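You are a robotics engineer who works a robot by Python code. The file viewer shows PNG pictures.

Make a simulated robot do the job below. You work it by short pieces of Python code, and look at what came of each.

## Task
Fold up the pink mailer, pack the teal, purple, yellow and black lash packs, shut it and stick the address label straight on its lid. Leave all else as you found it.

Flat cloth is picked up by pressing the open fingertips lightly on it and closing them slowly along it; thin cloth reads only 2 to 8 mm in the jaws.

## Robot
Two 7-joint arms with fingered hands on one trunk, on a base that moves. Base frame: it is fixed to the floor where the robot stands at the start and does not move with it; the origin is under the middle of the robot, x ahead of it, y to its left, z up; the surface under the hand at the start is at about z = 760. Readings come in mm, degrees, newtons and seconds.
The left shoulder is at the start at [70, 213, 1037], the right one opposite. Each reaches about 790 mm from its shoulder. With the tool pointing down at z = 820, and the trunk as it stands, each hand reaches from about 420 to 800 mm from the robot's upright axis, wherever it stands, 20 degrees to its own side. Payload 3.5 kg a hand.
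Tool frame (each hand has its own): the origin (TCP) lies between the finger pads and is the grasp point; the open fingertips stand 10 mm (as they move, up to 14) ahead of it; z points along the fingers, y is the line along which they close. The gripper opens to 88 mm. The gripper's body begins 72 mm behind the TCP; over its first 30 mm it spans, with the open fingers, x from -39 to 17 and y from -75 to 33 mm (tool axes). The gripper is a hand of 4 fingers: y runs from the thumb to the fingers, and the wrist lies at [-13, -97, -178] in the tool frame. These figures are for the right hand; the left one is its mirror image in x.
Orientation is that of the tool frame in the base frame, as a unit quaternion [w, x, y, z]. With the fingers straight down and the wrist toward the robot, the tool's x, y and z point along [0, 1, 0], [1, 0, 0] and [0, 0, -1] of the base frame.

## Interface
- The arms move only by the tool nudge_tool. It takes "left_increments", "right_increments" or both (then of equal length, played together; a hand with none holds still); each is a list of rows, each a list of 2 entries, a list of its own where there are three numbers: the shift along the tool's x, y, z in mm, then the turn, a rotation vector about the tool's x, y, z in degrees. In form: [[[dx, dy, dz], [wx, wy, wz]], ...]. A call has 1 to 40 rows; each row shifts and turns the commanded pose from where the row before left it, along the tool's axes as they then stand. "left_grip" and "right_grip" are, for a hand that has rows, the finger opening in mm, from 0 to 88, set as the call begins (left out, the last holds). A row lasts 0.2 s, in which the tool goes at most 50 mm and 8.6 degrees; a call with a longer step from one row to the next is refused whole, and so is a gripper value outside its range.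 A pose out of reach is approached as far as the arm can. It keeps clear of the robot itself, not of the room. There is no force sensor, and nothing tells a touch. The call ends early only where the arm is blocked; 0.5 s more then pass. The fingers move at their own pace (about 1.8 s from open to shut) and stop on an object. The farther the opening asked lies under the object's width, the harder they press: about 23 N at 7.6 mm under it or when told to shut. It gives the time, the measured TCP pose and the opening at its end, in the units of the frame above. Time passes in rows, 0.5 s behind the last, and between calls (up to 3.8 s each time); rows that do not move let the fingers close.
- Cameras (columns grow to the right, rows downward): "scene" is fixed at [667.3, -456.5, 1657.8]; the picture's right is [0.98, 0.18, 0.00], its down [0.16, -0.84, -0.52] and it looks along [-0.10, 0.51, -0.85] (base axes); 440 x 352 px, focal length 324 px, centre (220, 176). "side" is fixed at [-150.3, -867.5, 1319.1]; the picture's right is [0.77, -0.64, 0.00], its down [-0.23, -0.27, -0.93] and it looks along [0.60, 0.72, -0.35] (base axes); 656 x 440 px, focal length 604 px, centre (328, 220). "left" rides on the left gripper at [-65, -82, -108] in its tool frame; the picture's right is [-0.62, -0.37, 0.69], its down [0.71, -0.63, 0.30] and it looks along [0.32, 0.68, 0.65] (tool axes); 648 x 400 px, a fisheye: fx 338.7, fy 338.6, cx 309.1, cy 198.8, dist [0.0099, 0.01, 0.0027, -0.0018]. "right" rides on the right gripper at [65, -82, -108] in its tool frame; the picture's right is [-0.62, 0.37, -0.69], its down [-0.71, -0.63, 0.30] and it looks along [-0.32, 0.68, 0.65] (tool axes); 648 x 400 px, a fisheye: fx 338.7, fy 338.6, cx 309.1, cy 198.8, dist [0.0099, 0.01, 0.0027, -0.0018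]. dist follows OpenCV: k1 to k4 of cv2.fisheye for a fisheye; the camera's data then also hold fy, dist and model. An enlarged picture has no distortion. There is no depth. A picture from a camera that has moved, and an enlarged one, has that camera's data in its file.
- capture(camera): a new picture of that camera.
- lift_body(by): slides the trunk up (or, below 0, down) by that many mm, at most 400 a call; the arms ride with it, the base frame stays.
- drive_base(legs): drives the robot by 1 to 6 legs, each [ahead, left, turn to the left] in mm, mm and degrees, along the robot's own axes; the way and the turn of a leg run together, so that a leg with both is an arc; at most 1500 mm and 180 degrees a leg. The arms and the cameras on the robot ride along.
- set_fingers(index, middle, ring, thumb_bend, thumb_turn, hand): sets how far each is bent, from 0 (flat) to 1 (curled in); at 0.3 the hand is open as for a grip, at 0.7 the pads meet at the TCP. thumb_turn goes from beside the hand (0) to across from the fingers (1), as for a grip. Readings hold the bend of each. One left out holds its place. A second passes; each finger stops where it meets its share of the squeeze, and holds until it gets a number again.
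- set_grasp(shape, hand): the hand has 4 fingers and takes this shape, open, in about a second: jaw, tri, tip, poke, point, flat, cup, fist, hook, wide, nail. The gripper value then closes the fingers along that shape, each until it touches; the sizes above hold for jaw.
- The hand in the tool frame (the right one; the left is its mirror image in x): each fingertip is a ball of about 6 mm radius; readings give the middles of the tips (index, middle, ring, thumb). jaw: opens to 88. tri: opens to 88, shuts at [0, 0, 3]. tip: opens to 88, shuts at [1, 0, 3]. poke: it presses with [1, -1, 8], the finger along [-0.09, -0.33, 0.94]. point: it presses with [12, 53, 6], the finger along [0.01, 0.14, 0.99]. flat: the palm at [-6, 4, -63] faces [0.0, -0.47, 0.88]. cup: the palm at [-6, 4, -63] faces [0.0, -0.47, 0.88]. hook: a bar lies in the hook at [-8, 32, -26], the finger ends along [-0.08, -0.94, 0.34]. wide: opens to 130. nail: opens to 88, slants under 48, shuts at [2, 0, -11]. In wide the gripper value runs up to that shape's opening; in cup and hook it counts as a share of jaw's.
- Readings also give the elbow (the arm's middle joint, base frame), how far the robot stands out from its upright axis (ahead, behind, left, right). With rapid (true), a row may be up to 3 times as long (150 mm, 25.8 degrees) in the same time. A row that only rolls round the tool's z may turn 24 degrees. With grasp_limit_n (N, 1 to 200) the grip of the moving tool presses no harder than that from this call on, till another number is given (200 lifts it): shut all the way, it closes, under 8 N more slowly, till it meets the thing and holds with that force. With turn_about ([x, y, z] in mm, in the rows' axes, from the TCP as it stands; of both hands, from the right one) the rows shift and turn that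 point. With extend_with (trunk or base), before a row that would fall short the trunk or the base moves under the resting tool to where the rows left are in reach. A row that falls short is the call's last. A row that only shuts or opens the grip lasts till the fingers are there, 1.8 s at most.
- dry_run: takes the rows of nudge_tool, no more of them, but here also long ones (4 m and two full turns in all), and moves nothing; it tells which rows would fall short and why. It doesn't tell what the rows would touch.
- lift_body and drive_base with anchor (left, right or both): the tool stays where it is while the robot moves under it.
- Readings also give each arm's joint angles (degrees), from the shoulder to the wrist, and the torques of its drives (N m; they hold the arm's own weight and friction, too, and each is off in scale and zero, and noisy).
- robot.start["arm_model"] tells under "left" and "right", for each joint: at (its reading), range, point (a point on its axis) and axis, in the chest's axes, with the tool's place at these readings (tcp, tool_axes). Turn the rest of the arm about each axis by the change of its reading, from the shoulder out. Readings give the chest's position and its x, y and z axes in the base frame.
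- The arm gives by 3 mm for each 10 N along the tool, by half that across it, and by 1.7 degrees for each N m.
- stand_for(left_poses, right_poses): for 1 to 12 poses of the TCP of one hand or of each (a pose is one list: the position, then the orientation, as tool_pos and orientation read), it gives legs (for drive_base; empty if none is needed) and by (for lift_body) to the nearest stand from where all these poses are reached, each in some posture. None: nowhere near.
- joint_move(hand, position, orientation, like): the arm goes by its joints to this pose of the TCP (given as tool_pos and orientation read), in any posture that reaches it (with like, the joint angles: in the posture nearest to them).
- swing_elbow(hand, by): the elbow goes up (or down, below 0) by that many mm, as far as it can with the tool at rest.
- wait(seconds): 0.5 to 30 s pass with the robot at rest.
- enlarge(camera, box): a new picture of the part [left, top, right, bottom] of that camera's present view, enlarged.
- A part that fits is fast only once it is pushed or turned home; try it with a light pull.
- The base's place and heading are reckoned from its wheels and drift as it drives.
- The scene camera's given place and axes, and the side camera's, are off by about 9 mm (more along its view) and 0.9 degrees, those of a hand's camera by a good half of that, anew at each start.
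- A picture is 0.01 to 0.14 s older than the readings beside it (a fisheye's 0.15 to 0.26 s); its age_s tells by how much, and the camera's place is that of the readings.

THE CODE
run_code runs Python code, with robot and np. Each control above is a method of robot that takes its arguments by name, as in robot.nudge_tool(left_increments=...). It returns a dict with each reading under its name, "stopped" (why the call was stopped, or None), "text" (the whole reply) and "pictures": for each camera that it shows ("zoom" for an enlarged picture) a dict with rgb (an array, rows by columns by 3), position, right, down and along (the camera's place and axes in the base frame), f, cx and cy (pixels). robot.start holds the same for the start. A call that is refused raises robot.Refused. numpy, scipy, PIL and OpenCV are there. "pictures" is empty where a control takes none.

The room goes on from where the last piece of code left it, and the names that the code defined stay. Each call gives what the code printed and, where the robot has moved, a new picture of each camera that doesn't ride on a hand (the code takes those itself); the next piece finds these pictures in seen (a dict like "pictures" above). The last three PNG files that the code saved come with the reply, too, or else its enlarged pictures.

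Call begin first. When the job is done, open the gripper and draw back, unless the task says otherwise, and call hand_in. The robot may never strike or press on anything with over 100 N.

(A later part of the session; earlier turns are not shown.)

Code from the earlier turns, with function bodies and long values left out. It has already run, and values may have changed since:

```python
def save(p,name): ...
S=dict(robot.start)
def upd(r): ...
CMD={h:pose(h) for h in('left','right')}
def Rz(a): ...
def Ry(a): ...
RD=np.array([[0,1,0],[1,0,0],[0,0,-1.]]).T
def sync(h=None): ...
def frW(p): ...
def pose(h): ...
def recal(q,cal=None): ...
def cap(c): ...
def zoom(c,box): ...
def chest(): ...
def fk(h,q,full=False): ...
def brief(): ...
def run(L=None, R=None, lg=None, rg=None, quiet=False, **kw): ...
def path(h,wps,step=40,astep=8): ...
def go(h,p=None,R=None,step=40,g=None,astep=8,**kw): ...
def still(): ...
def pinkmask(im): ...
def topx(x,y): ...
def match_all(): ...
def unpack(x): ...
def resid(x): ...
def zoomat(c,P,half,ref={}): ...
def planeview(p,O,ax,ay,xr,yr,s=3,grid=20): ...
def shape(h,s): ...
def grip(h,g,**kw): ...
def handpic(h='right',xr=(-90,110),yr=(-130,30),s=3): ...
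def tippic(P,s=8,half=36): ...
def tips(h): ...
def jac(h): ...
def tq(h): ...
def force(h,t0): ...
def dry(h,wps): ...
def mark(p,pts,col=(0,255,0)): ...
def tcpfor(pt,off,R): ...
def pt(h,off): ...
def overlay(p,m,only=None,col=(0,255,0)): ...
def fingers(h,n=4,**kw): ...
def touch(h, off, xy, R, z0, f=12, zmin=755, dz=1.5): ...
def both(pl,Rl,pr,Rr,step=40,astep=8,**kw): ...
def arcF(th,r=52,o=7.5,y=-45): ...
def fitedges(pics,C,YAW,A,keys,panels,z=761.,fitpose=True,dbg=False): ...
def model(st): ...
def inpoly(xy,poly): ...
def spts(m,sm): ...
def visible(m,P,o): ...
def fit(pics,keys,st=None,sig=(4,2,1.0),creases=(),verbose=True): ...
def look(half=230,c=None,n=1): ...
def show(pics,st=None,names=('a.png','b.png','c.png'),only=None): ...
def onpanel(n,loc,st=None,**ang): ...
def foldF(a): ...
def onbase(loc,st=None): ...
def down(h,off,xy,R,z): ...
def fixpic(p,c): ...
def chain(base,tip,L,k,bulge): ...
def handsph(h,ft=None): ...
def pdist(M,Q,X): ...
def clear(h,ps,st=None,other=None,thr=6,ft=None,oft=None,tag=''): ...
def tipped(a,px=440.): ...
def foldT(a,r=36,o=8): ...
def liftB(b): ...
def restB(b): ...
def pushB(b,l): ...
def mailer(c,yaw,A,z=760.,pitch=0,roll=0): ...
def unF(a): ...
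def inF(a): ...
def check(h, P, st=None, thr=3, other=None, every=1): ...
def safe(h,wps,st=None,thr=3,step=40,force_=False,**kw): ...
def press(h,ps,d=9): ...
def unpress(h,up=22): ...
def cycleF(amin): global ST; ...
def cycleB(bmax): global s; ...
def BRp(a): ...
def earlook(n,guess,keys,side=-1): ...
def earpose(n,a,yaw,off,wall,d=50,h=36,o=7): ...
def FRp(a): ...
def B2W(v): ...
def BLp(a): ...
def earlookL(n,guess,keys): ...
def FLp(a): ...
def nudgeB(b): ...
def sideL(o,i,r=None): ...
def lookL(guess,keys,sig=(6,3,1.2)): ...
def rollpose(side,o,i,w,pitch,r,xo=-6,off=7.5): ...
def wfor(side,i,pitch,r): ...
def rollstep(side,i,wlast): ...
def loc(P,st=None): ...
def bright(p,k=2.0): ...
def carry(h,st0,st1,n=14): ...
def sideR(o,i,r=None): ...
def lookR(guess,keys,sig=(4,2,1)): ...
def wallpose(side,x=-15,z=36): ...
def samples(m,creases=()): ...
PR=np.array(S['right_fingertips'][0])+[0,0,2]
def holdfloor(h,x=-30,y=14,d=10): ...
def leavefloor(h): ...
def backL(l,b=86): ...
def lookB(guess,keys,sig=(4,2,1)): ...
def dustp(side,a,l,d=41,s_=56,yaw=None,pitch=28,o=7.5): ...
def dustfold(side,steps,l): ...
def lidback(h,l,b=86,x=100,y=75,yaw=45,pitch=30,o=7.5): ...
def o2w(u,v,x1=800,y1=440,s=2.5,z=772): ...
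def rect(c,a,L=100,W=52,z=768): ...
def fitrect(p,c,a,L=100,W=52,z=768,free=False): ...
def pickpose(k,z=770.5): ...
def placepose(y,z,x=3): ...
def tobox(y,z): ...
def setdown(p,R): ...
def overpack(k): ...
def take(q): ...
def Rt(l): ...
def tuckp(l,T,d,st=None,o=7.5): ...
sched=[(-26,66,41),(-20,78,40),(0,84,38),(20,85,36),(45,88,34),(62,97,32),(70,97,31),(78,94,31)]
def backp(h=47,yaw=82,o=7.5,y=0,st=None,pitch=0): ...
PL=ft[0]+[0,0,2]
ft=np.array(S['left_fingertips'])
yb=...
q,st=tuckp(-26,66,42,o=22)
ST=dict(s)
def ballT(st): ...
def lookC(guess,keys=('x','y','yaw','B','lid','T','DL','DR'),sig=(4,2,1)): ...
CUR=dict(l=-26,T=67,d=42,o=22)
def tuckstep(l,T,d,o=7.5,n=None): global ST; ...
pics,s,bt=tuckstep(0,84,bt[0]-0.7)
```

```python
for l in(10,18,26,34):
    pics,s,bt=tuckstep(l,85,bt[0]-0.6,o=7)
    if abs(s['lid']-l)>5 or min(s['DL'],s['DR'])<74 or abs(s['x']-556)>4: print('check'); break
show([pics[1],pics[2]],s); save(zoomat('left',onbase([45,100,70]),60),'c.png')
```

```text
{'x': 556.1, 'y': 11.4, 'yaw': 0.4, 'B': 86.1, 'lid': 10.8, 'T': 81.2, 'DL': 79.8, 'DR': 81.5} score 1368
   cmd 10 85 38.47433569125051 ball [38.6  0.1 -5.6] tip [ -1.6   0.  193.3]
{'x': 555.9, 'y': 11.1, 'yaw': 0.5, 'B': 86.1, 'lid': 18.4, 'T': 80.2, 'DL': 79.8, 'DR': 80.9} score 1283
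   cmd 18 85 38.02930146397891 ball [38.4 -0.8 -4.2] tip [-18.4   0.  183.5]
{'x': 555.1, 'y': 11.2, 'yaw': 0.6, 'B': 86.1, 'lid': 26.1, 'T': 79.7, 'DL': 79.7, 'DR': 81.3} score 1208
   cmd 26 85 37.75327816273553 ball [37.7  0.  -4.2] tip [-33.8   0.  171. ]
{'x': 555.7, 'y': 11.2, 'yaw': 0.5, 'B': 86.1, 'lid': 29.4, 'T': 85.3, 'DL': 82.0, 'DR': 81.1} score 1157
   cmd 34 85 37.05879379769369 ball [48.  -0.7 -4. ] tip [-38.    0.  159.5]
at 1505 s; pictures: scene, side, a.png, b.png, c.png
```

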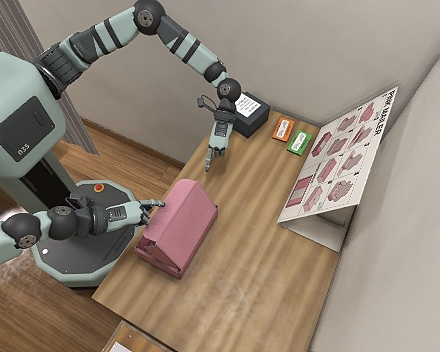

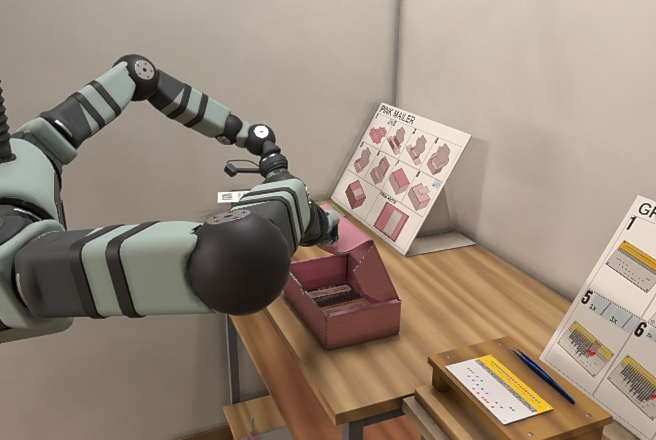

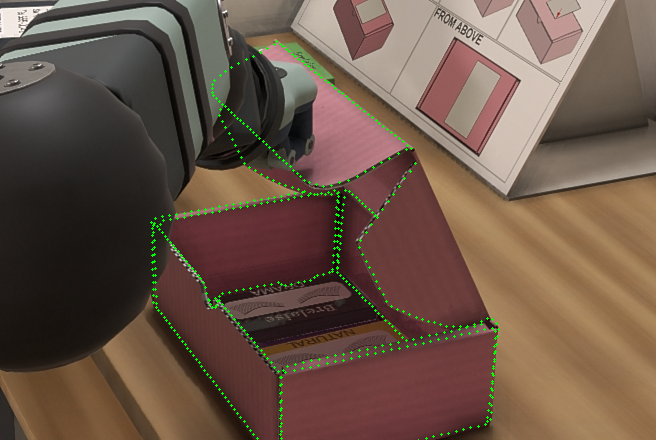

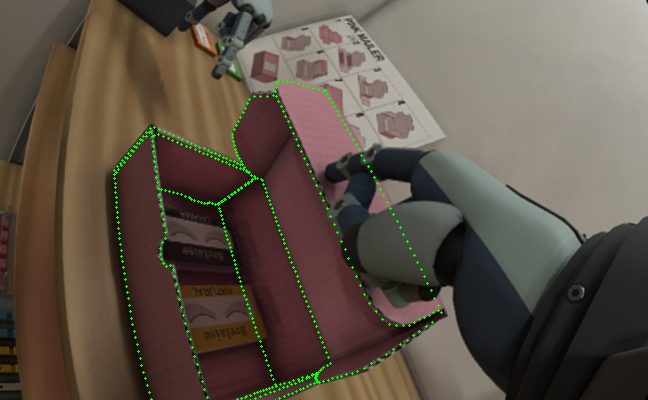

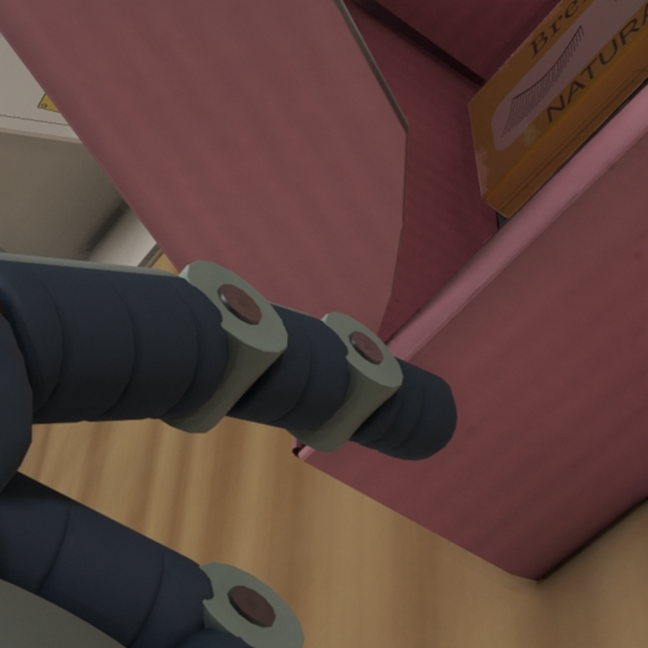

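```python
save(bright(zoomat('side',onbase([45,-100,70]),35),1.5),'a.png'); save(bright(zoomat('scene',onbase([45,-100,70]),45),1.4),'b.png')
safe('left',[(np.array([500,235,885.]),Rz(-60)@Ry(-10)@RD,20)]); still()
save(bright(zoomat('left',onbase([45,100,70]),45),1.4),'c.png')
m=model(ST)
for n in('DL','DR'):
    print(n,loc(m[n][1]).round(1).tolist())
print(loc(m['IL'][1]).round(1).tolist(),loc(m['SL'][1]).round(1).tolist())
```

```text
DL [[70.0, 97.0, 65.2], [55.7, 98.9, 62.8], [40.7, 100.6, 66.7], [19.1, 102.7, 77.5], [-2.0, 104.5, 91.8], [-21.8, 104.5, 133.3], [18.3, 97.0, 173.5]]
DR [[70.0, -97.0, 65.2], [55.8, -99.2, 62.8], [40.7, -101.0, 66.7], [19.2, -103.3, 77.5], [-1.9, -105.3, 91.8], [-21.7, -105.3, 133.3], [18.3, -97.0, 173.5]]
[[64.0, 101.5, 64.0], [61.0, 101.5, 2.5], [47.0, 101.5, 2.5], [47.0, 101.5, -0.5], [23.0, 101.5, -0.5], [23.0, 101.5, 2.5], [-23.0, 101.5, 2.5], [-23.0, 101.5, -0.5], [-47.0, 101.5, -0.5], [-47.0, 101.5, 2.5], [-61.0, 101.5, 2.5], [-64.0, 101.5, 64.0]] [[64.0, 107.5, 64.0], [64.0, 101.5, 64.0], [-64.0, 101.5, 64.0], [-64.0, 107.5, 64.0]]
at 1506 s; pictures: scene, side, a.png, b.png, c.png
```

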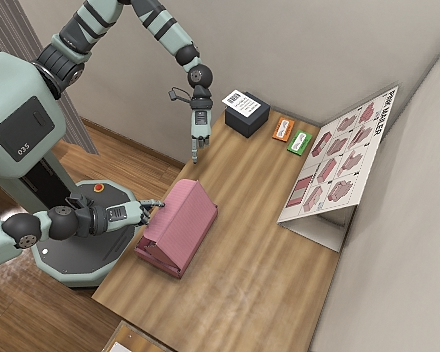

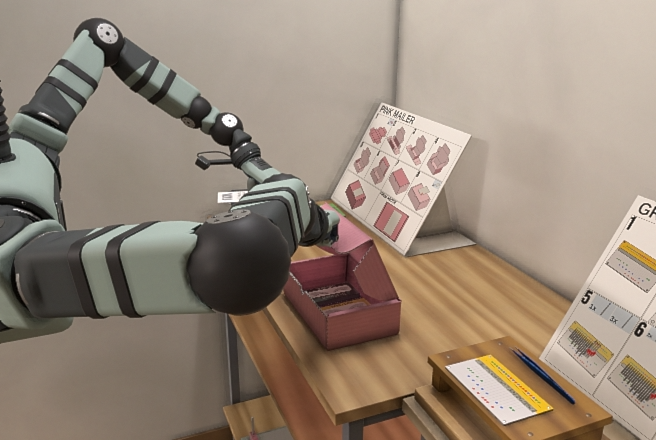

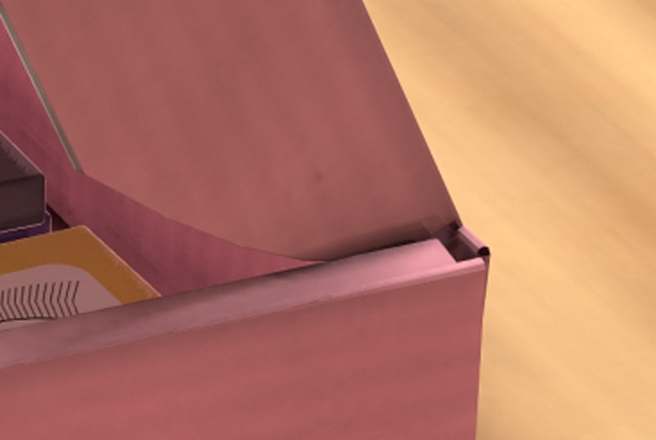

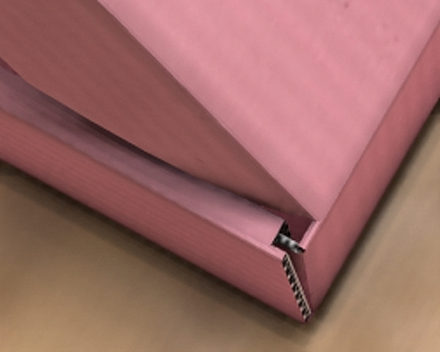

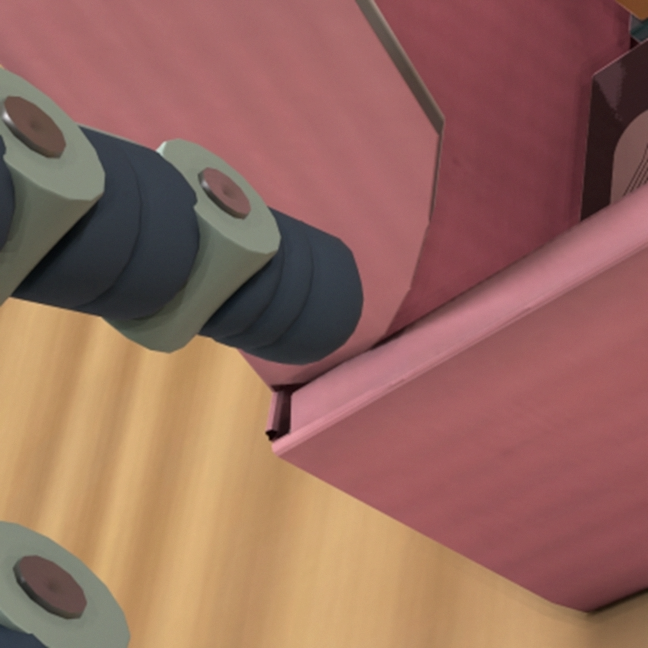

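```python
print(S['right_fingertips'])
def lookC(guess,keys=('x','y','yaw','B','lid','T','DL','DR'),sig=(4,2,1)):
    pics=[zoomat('scene',onbase([0,0,70]),160),zoomat('side',onbase([10,0,85]),125),cap('right'),cap('left')]
    return pics,fit(pics,list(keys),dict(ST,**guess),sig=sig)
CUR.update(l=29.4,T=85,d=48,o=4)
pics,s,bt=tuckstep(20,78,47,o=7)
pics,s,bt=tuckstep(8,70,46,o=12)
pics,s=lookC({'lid':8,'T':68},sig=(7,4,2,1)); ST=dict(s); print(ballT(s))
show([pics[1],pics[2]],s)
```

```text
[[11.9, 54.6, -1.4], [-8.5, -6.0, -48.4], [-21.4, -8.0, -53.3], [9.7, 30.8, -28.2]]
{'x': 555.4, 'y': 11.0, 'yaw': 0.5, 'B': 86.4, 'lid': 18.5, 'T': 77.7, 'DL': 79.5, 'DR': 81.6} score 1336
   cmd 20 78 47 ball [49.  -0.1 -6.1] tip [-19.6   0.  185.5]
{'x': 556.3, 'y': 11.3, 'yaw': 0.4, 'B': 89.0, 'lid': 9.3, 'T': 70.9, 'DL': 82.2, 'DR': 81.5} score 1399
   cmd 8 70 46 ball [ 35.2  -0.1 -18.8] tip [ -7.3   0.  201.7]
{'x': 556.3, 'y': 11.3, 'yaw': 0.4, 'B': 88.5, 'lid': 10.2, 'T': 70.5, 'DL': 81.9, 'DR': 81.6} score 1412
[ 35.2  -0.1 -18.9]
at 1513 s; pictures: scene, side, a.png, b.png
```

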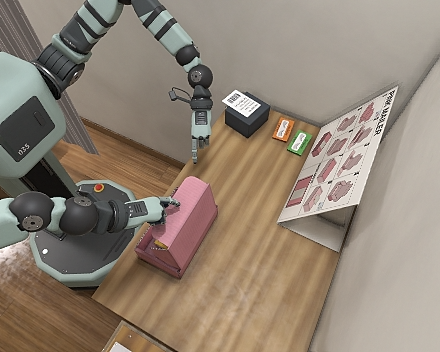

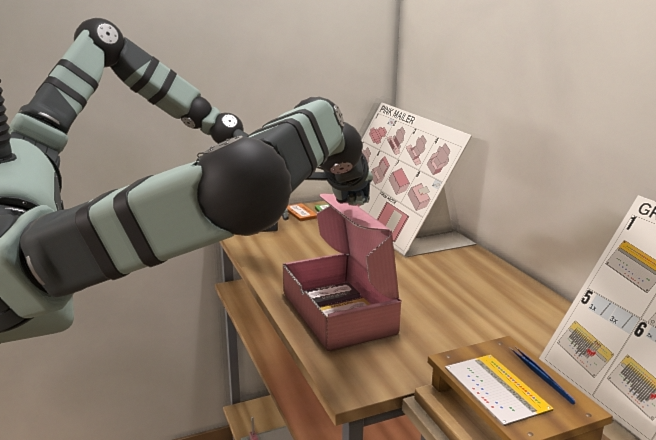

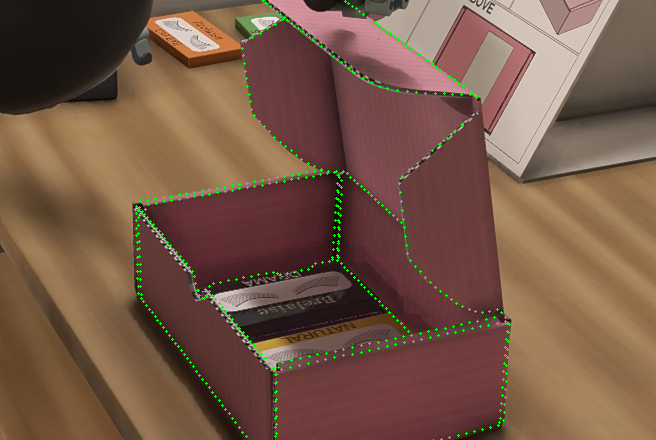

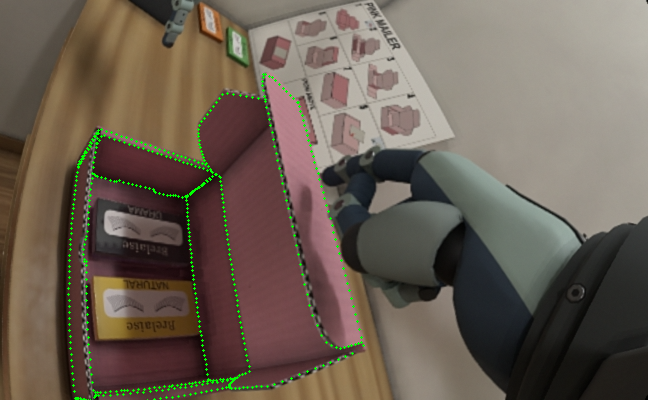

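```python
def ballT(st):
    M=model(st)['T'][0]; return (pt('right',np.array(S['right_fingertips'][0])+[0,0,2])-M[:3,3])@M[:3,:3]
CUR.update(l=10.2,T=70.5,d=35,o=19)
pics,s,bt=tuckstep(10.2,70.5,21,o=14)
pics,s,bt=tuckstep(12,76,21,o=6)
for l in(21,28,34,40):
    pics,s,bt=tuckstep(l,84,min(bt[0],24)-0.5,o=4.5); print('      ',S['right_fingertips'][0])
    if abs(s['lid']+s['B']-l-87)>7 or min(s['DL'],s['DR'])<74 or abs(s['x']-556)>4: print('check'); break
show([pics[1],pics[2]],s); save(bright(zoomat('scene',onbase([45,-100,70]),45),1.4),'c.png')
```

```text
{'x': 556.1, 'y': 11.3, 'yaw': 0.4, 'B': 88.2, 'lid': 10.5, 'T': 70.5, 'DL': 79.7, 'DR': 81.3} score 1417
   cmd 10.2 70.5 21 ball [ 21.4  -1.3 -14. ] tip [ -6.8   0.  201.8]
{'x': 556.1, 'y': 11.4, 'yaw': 0.4, 'B': 88.0, 'lid': 11.8, 'T': 71.3, 'DL': 80.2, 'DR': 82.1} score 1396
   cmd 12 76 21 ball [24.6 -0.1 -5.9] tip [ -9.7   0.  199.3]
{'x': 555.8, 'y': 11.2, 'yaw': 0.5, 'B': 88.0, 'lid': 21.1, 'T': 78.8, 'DL': 79.7, 'DR': 81.5} score 1340
   cmd 21 84 23.5 ball [23.2  0.6 -5.8] tip [-30.1   0.  177.5]
       [12.1, 53.0, -0.4]
{'x': 556.0, 'y': 11.2, 'yaw': 0.4, 'B': 87.7, 'lid': 27.3, 'T': 77.8, 'DL': 81.9, 'DR': 81.6} score 1251
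   cmd 28 84 22.66979334187041 ball [24.2  0.6 -4.3] tip [-41.    0.  167.7]
       [10.6, 55.2, -1.3]
{'x': 555.2, 'y': 11.1, 'yaw': 0.5, 'B': 85.2, 'lid': 30.8, 'T': 84.0, 'DL': 82.0, 'DR': 81.8} score 1168
   cmd 34 84 23.5 ball [35.5  3.2 -3.6] tip [-38.3   0.  159.7]
       [12.2, 56.1, -0.5]
{'x': 555.5, 'y': 11.3, 'yaw': 0.7, 'B': 81.7, 'lid': 35.5, 'T': 85.0, 'DL': 83.3, 'DR': 80.9} score 1092
   cmd 40 84 23.5 ball [43.1  1.3 -5.7] tip [-36.   0. 156.]
       [12.2, 56.1, -0.5]
check
at 1524 s; pictures: scene, side, a.png, b.png, c.png
```

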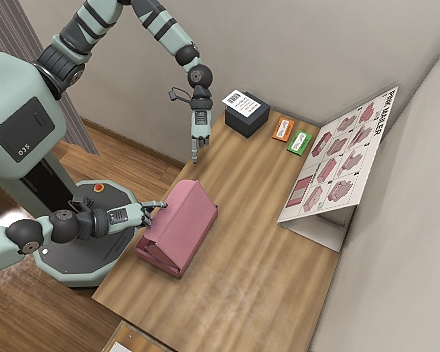

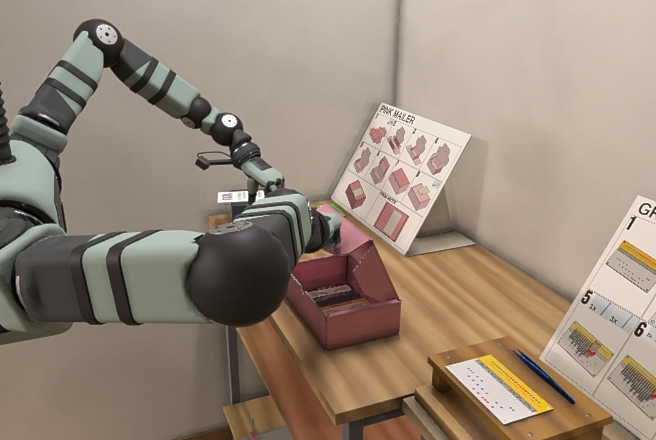

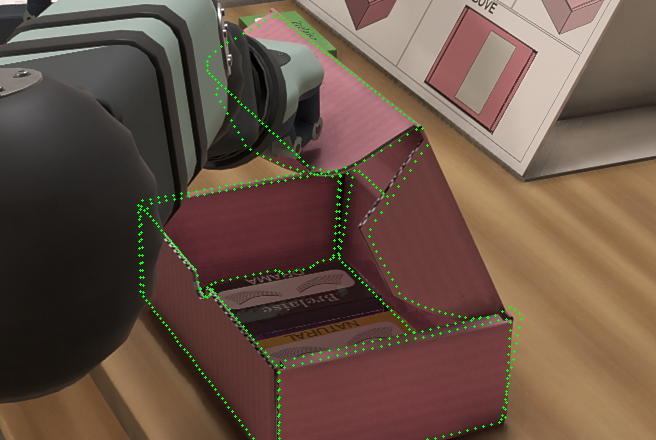

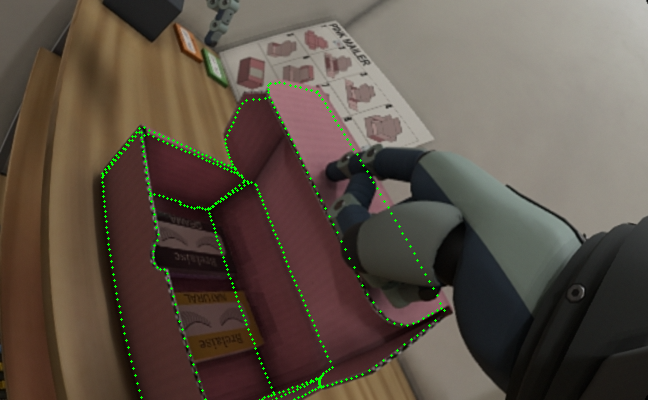

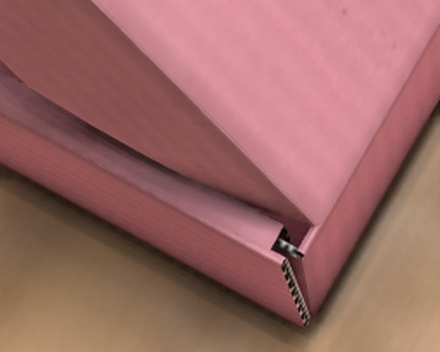

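```python
ST.update(B=86.5,lid=29.5,T=86,x=555.5,yaw=0.5); bt=ballT(ST); print(bt)
CUR.update(l=29.5,T=86,d=bt[0],o=4)
pics,s,bt=tuckstep(20,78,45,o=7)
pics,s,bt=tuckstep(9,70,44,o=18)
pics,s=lookC({'lid':11,'T':70,'B':87.5},sig=(6,3,2,1)); ST=dict(s); print(ballT(s))
M,Q=model(ST)['DL']; print(((Q-M[:3,3])@M[:3,:3]).round(1).tolist())
fingers('left',thumb_turn=1,thumb_bend=1,n=3); PL=np.array([-11,52.1,2.2]); PR=np.array([11.8,53.1,2.0])
l=ST['lid']
for a in(70,90,120):
    qL,st=dustp('L',a,l,s_=75); qR,st2=dustp('R',a,l,s_=75); st['DR']=a
    clear('left',qL,st,other=qR,tag=str((a,qL[0].round()))); clear('right',qR,st,other=qL,tag=str((a,qR[0].round())))
show([pics[1]],s)
```

```text
[41.   1.3 -2.7]
{'x': 555.6, 'y': 11.3, 'yaw': 0.5, 'B': 86.5, 'lid': 20.2, 'T': 73.8, 'DL': 79.7, 'DR': 82.6} score 1299
   cmd 20 78 45 ball [44.8  1.  -4.1] tip [-23.8   0.  186.4]
{'x': 556.3, 'y': 11.4, 'yaw': 0.4, 'B': 90.2, 'lid': 9.3, 'T': 72.5, 'DL': 82.3, 'DR': 81.4} score 1359
   cmd 9 70 44 ball [ 31.5  -0.9 -26.9] tip [-11.5  -0.  198.6]
{'x': 556.0, 'y': 11.4, 'yaw': 0.4, 'B': 87.3, 'lid': 13.6, 'T': 70.5, 'DL': 79.6, 'DR': 82.0} score 1400
[ 31.7  -0.9 -27.1]
[[0.0, -2.0, -0.0], [14.0, -6.0, -0.0], [26.0, -16.0, 0.0], [41.0, -35.0, 0.0], [54.0, -57.0, -0.0], [54.0, -103.0, -0.0], [-0.0, -122.0, 0.0]]
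left [0.29, 1.0, 1.0, 1.0, 0.94] [[-12.2, 52.3, -0.4], [7.2, -5.6, -47.7], [21.6, -7.6, -52.8], [-8.7, 25.3, -17.5]]
(70, array([568., 177., 868.])) left DL:idx2 -1,idx1 4
(70, array([ 571., -155.,  867.])) right DR:idx2 0,idx1 5
(90, array([560., 163., 867.])) left DL:idx2 -0,idx1 3
(90, array([ 563., -141.,  866.])) right DR:idx2 1,idx1 4
(120, array([559., 141., 867.])) left DL:idx2 0,idx1 2
(120, array([ 562., -119.,  866.])) right DR:idx2 1,idx1 3
at 1535 s; pictures: scene, side, a.png
```

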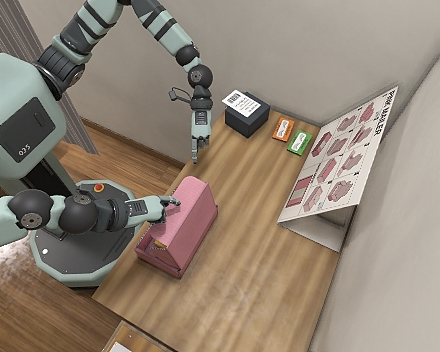

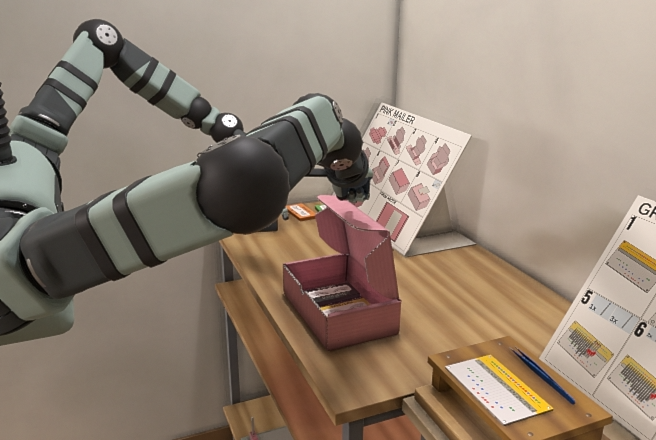

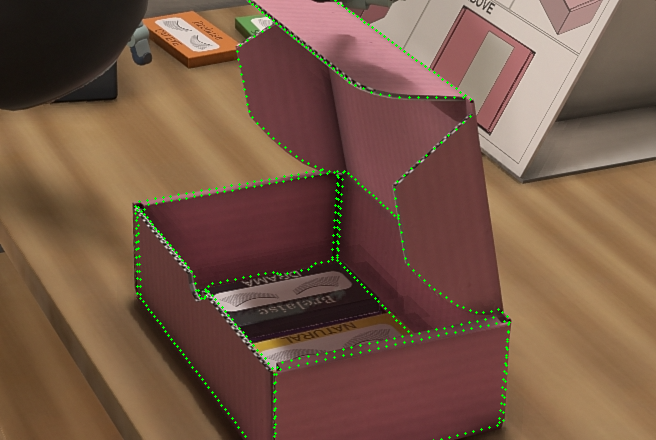

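```python
l=ST['lid']
qL=dustp('L',62,l,s_=75)[0]; qR=dustp('R',62,l,s_=75)[0]; p0=CMD['right'][0]
safe('right',[(p0+[-10,-10,15],None,10),(np.array([555,-190,975.]),None,25),(qR[0]+[0,-22,10],qR[1],20),(qR[0],qR[1],6)])
safe('left',[(qL[0]+[-5,25,5],qL[1],20),(qL[0],qL[1],6)]); still()
def ballD(side,st):
    h='left' if side=='L' else 'right'; M=model(st)['D'+side][0]; return ((pt(h,np.array(S[h+'_fingertips'][0])+[0,0,2])-M[:3,3])@M[:3,:3]).round(1)
def dust2(aL,aR,l,o=7.5,d=41):
    qL=dustp('L',aL,l,s_=75,o=o,d=d)[0]; qR=dustp('R',aR,l,s_=75,o=o,d=d)[0]
    both(*qL,*qR,step=3,astep=3,quiet=True); still()
    pics,s=lookC({'DL':max(aL-3,80),'DR':max(aR-3,81),'lid':l},keys=('x','y','yaw','lid','DL','DR'),sig=(5,2.5,1.2)); print('   cmd',aL,aR,ballD('L',s),ballD('R',s)); return pics,s
for a in(78,90,102):
    pics,s=dust2(a,a,l)
    if abs(s['lid']-l)>6 or abs(s['yaw']-0.4)>2: print('check'); break
show([pics[0],pics[2],pics[3]],s)
```

```text
{'x': 556.0, 'y': 10.9, 'yaw': 0.4, 'lid': 13.6, 'DL': 79.2, 'DR': 82.3} score 1510
   cmd 78 78 [ 41.3 -75.9  -9.6] [ 41.2  74.7 -10.9]
{'x': 555.4, 'y': 10.6, 'yaw': 0.4, 'lid': 13.4, 'DL': 91.4, 'DR': 90.6} score 1480
   cmd 90 90 [ 41.7 -76.   -9.5] [38.8 74.6 -8.3]
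{'x': 555.8, 'y': 10.7, 'yaw': 0.4, 'lid': 13.0, 'DL': 100.9, 'DR': 103.7} score 1453
   cmd 102 102 [ 41.9 -75.1  -8.1] [ 40.1  73.2 -10.1]
at 1547 s; pictures: scene, side, a.png, b.png, c.png
```

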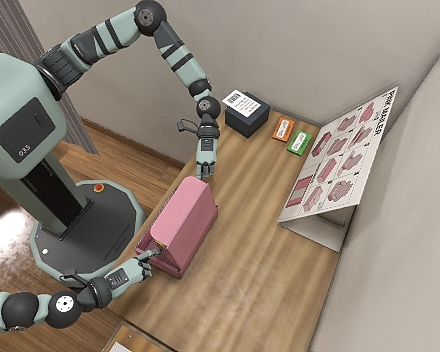

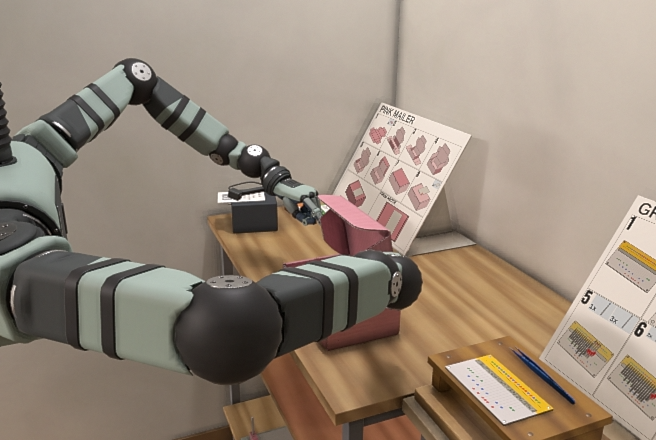

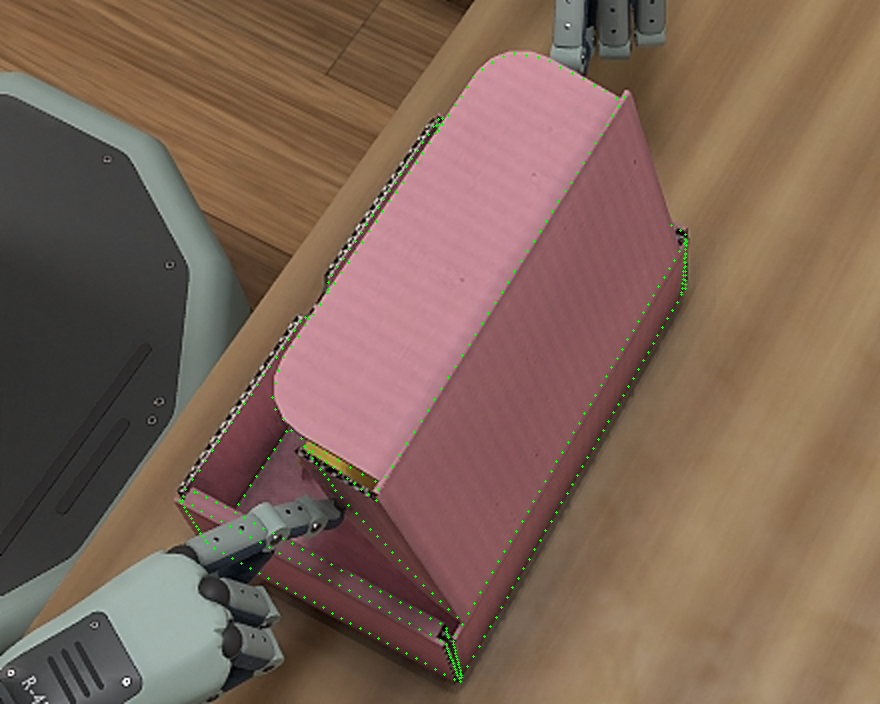

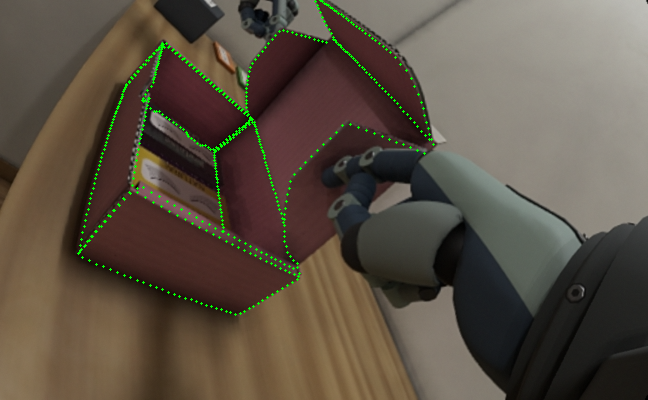

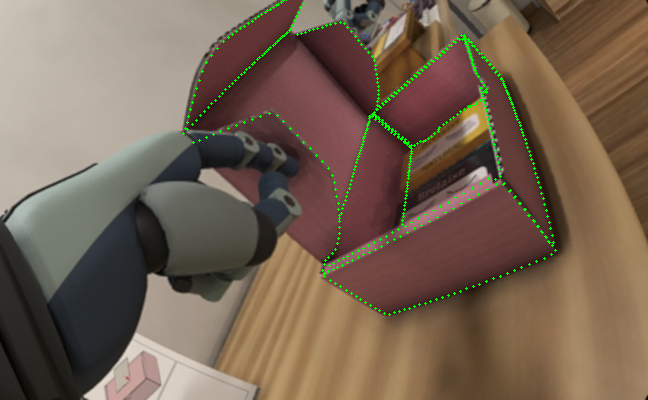

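```python
for aL,aR in((111,109),(120,117)):
    pics,s=dust2(aL,aR,l,d=42)
    if abs(s['lid']-l)>6 or abs(s['yaw']-0.4)>2: print('check'); break
l2=s['lid']
for a in(108,96,84,72):
    both(*dustp('L',a,l2,s_=75)[0],*dustp('R',a,l2,s_=75)[0],step=3,astep=3,quiet=True)
still()
pics,s=lookC({'DL':90,'DR':90,'lid':l2},keys=('x','y','yaw','lid','DL','DR'),sig=(5,2.5,1.2)); show([pics[0],pics[2],pics[3]],s)
```

```text
{'x': 555.6, 'y': 10.5, 'yaw': 0.4, 'lid': 12.6, 'DL': 108.9, 'DR': 107.7} score 1453
   cmd 111 109 [ 43.8 -75.4  -7.6] [41.6 73.  -7.8]
{'x': 555.9, 'y': 10.5, 'yaw': 0.4, 'lid': 12.0, 'DL': 117.2, 'DR': 114.2} score 1412
   cmd 120 117 [ 44.9 -75.1  -7.8] [43.8 74.4 -7.6]
{'x': 556.7, 'y': 10.7, 'yaw': 0.1, 'lid': 9.4, 'DL': 86.9, 'DR': 85.5} score 1539
at 1556 s; pictures: scene, side, a.png, b.png, c.png
```

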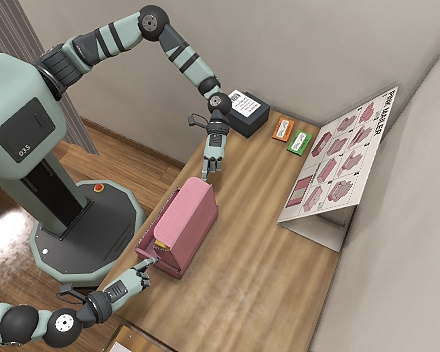

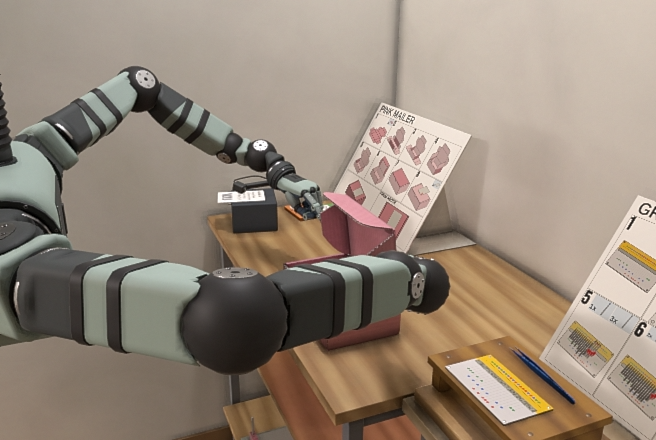

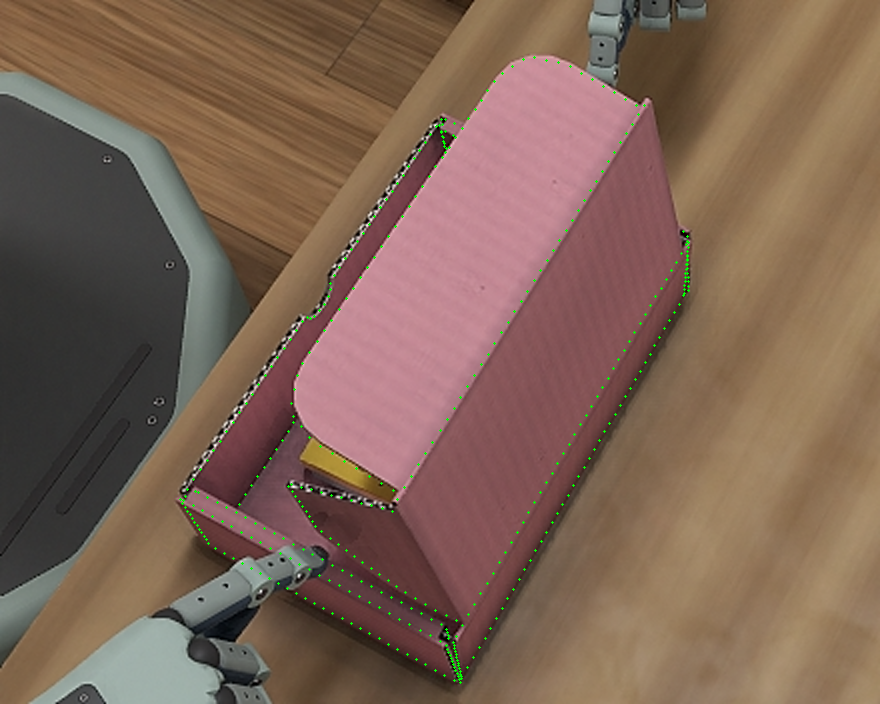

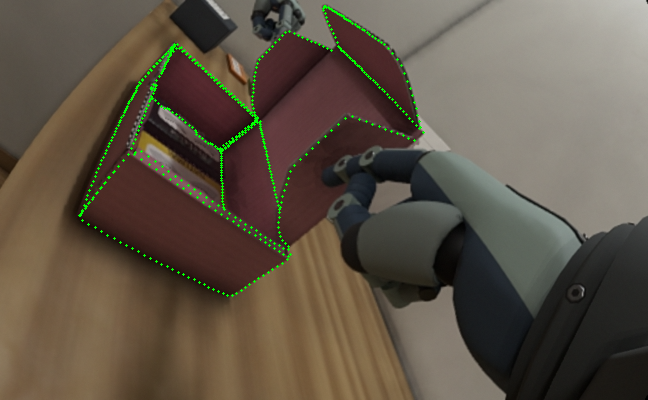

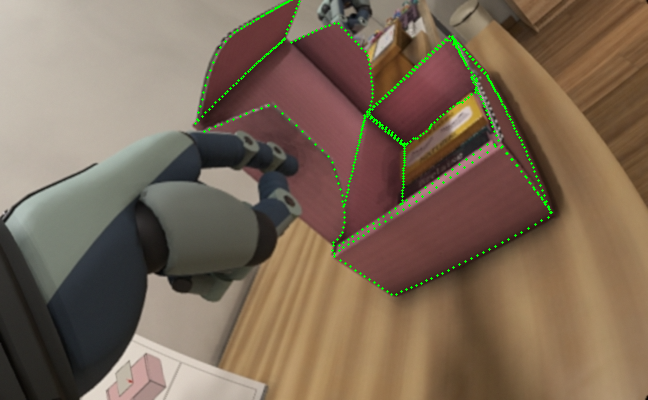

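```python
ST=dict(s); l=ST['lid']
for a in(84,96,108): both(*dustp('L',a,l,s_=75)[0],*dustp('R',a,l,s_=75)[0],step=3,astep=3,quiet=True)
for aL,aR in((118,118),(126,126)):
    pics,s=dust2(aL,aR,l,d=41)
    if abs(s['lid']-l)>7 or abs(s['yaw']-0.4)>2: print('check'); break
l2=s['lid']
for a in(114,102,90,76):
    both(*dustp('L',a,l2,s_=75)[0],*dustp('R',a,l2,s_=75)[0],step=3,astep=3,quiet=True)
still()
pics,s=lookC({'DL':91,'DR':91,'lid':l2-2},keys=('x','y','yaw','lid','DL','DR'),sig=(5,2.5,1.2)); show([pics[0],pics[2],pics[3]],s)
```

```text
{'x': 557.1, 'y': 10.6, 'yaw': 0.2, 'lid': 9.0, 'DL': 117.9, 'DR': 116.2} score 1418
   cmd 118 118 [ 43.9 -73.9  -7. ] [41.2 75.2 -7.6]
{'x': 564.9, 'y': 8.3, 'yaw': 1.9, 'lid': 8.0, 'DL': 157.5, 'DR': 155.4} score 1407
   cmd 126 126 [ 33.2 -74.5 -35.3] [ 38.3  74.6 -37.2]
{'x': 566.3, 'y': 8.4, 'yaw': 1.8, 'lid': 7.4, 'DL': 91.3, 'DR': 89.6} score 1561
at 1568 s; pictures: scene, side, a.png, b.png, c.png
```

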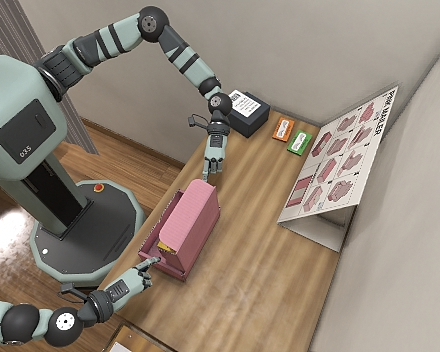

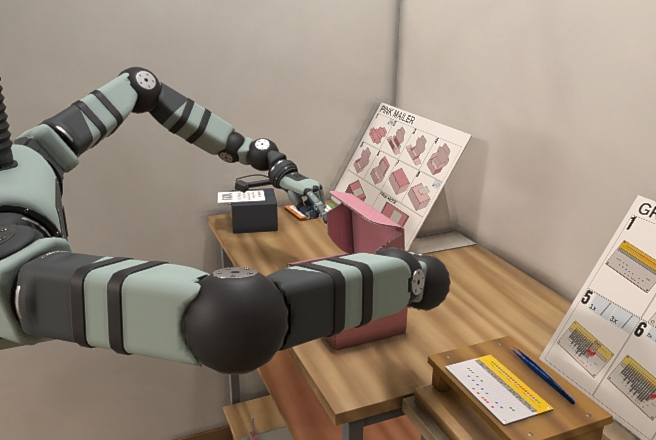

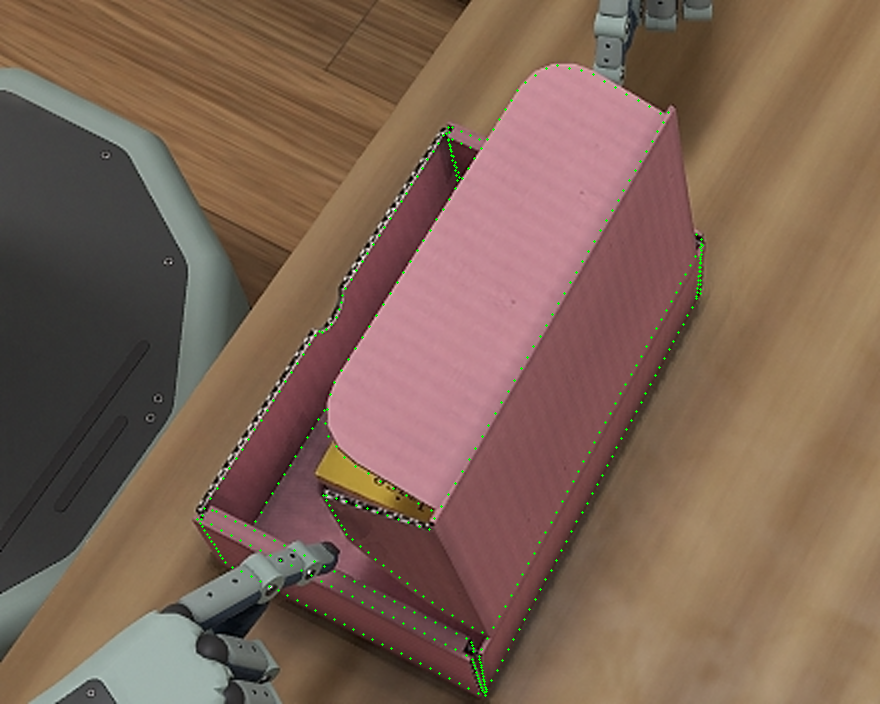

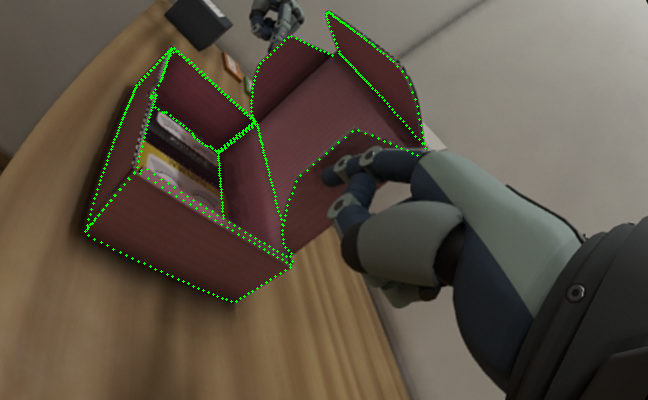

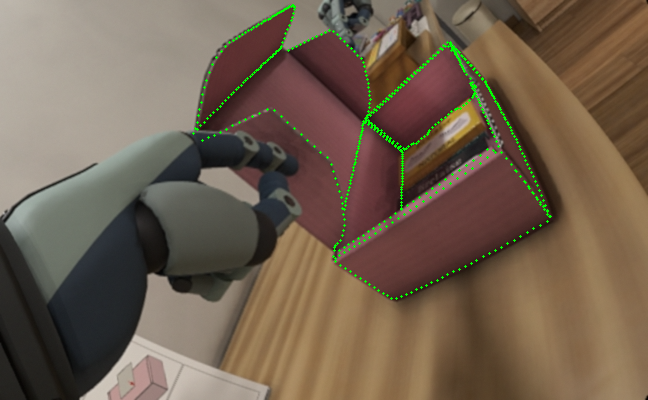

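```python
ST=dict(s)
safe('right',[(CMD['right'][0]+[-10,-35,10],None,10),(np.array([540,-185,975.]),None,25)])
safe('left',[(CMD['left'][0]+[-15,40,10],None,10),(np.array([490,240,890.]),Rz(-60)@Ry(-10)@RD,20)])
upd(robot.drive_base(legs=[[25,0,0]])); still(); sync(); print(chest()[0])
fingers('left',thumb_turn=1,thumb_bend=0.22,n=3)
pics,s=lookC({},sig=(4,2,1)); ST=dict(s)
q,st=tuckp(ST['lid'],ST['T'],34,o=20)
safe('right',[(q[0]+[-10,-30,25],q[1],20),(q[0],q[1],8)]); still()
CUR.update(l=ST['lid'],T=ST['T'],d=34,o=20)
pics,s=lookC({},sig=(4,2,1)); ST=dict(s); print(ballT(s)); show([pics[1],pics[2],pics[3]],s)
qb=backp(h=46,yaw=83,y=15); dry('left',[(qb[0]+[-10,170,10],qb[1]),(qb[0]+[7,120,0],qb[1]),(qb[0]+[7,0,0],qb[1]),qb])
dry('right',[tuckp(*a)[0] for a in sched[3:]])
```

```text
[  15.8   -0.2 1029.7]
left [0.29, 1.0, 1.0, 0.26, 0.97] [[-12.2, 52.4, 0.5], [7.2, -5.6, -47.7], [21.6, -7.6, -52.8], [-0.3, -56.1, -1.4]]
{'x': 566.6, 'y': 8.7, 'yaw': 1.5, 'B': 87.3, 'lid': 7.4, 'T': 70.0, 'DL': 94.2, 'DR': 89.0} score 1077
{'x': 566.5, 'y': 9.0, 'yaw': 1.7, 'B': 87.3, 'lid': 7.4, 'T': 70.8, 'DL': 91.8, 'DR': 89.8} score 1455
[ 33.4  -0.4 -21.9]
every row is in reach
left fingertips at the last pose, as now bent (base frame): [[582.0, -138.0, 808.0], [610.0, -84.0, 856.0], [623.0, -84.0, 861.0], [610.0, -33.0, 809.0]]
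every row is in reach
right fingertips at the last pose, as now bent (base frame): [[437.0, -116.0, 829.0], [382.0, -170.0, 831.0], [384.0, -184.0, 834.0], [409.0, -134.0, 838.0]]
at 1581 s; pictures: scene, side, a.png, b.png, c.png
```

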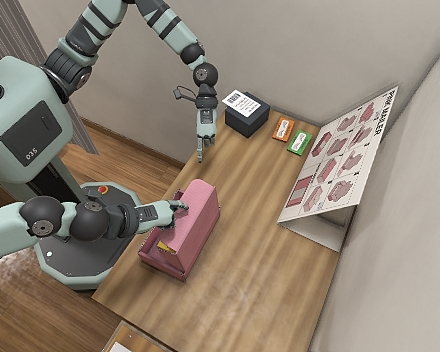

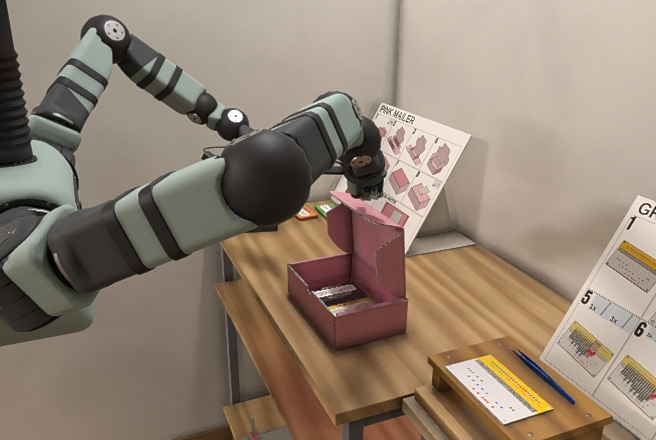

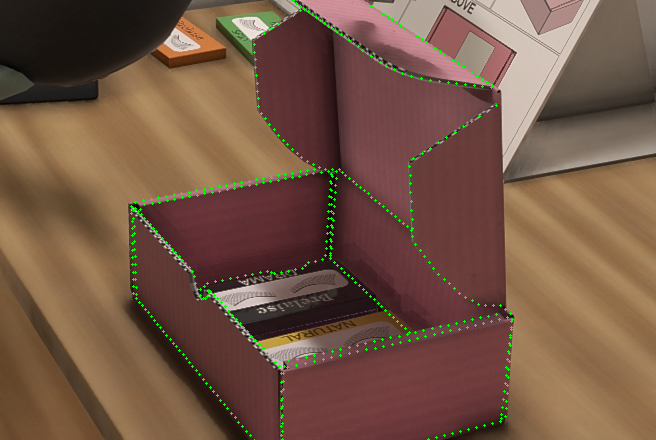

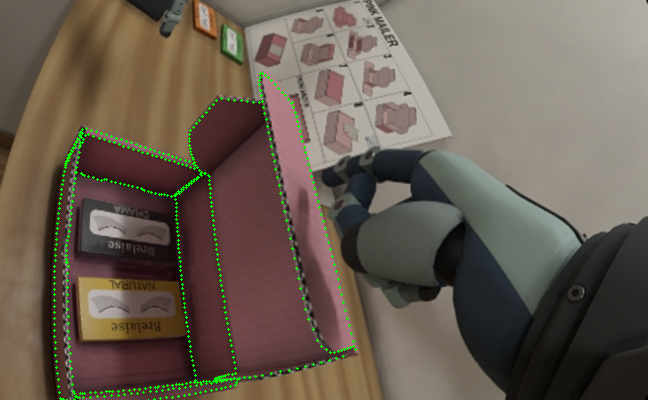

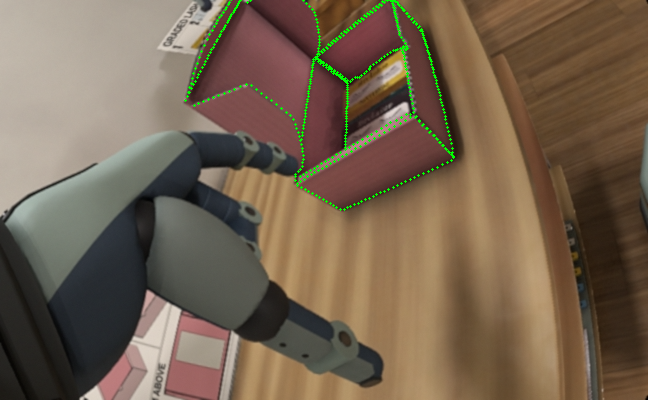

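```python
def lookC(guess,keys=('x','y','yaw','lid','T'),sig=(5,2.5,1.2)):
    pics=[zoomat('scene',onbase([0,0,70]),160),zoomat('side',onbase([10,0,75]),115),cap('right'),cap('left')]
    return pics,fit(pics,list(keys),dict(ST,**guess),sig=sig)
ST['B']=87
pics,s,bt=tuckstep(ST['lid'],71,33,o=9)
pics,s,bt=tuckstep(12,79,32,o=6)
for l in(20,28,35,42):
    pics,s,bt=tuckstep(l,84,min(bt[0],33)-0.5,o=4.5); print('      ',S['right_fingertips'][0])
    if abs(s['lid']-l)>3.5 or abs(s['x']-566.5)>4: print('check'); break
show([pics[0],pics[1],pics[2]],s)
```

```text
{'x': 566.7, 'y': 8.6, 'yaw': 1.6, 'lid': 8.2, 'T': 69.8} score 1676
   cmd 7.43 71 33 ball [ 31.2   1.7 -10. ] tip [  3.1  -0.  206.7]
{'x': 566.5, 'y': 9.0, 'yaw': 1.7, 'lid': 12.4, 'T': 75.0} score 1623
   cmd 12 79 32 ball [31.7  1.6 -6.4] tip [ -7.9   0.  196.3]
{'x': 566.6, 'y': 9.0, 'yaw': 1.8, 'lid': 20.2, 'T': 80.6} score 1562
   cmd 20 84 31.16843972698504 ball [31.1  0.7 -4.5] tip [-24.8  -0.  179. ]
       [12.3, 52.7, -0.6]
{'x': 566.4, 'y': 9.0, 'yaw': 1.8, 'lid': 27.6, 'T': 81.9} score 1457
   cmd 28 84 30.6387420787251 ball [31.7  2.7 -5.9] tip [-38.6  -0.  164.4]
       [13.0, 53.9, -0.9]
{'x': 566.5, 'y': 8.8, 'yaw': 1.7, 'lid': 34.5, 'T': 81.7} score 1389
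   cmd 35 84 31.16099376742856 ball [33.2  2.8 -5.9] tip [-50.   -0.  150.9]
       [13.0, 53.9, -0.9]
{'x': 566.8, 'y': 8.7, 'yaw': 1.6, 'lid': 41.6, 'T': 80.8} score 1279
   cmd 42 84 32.5 ball [32.3  3.  -6.5] tip [-60.3  -0.  136.2]
       [13.0, 53.9, -0.9]
at 1594 s; pictures: scene, side, a.png, b.png, c.png
```

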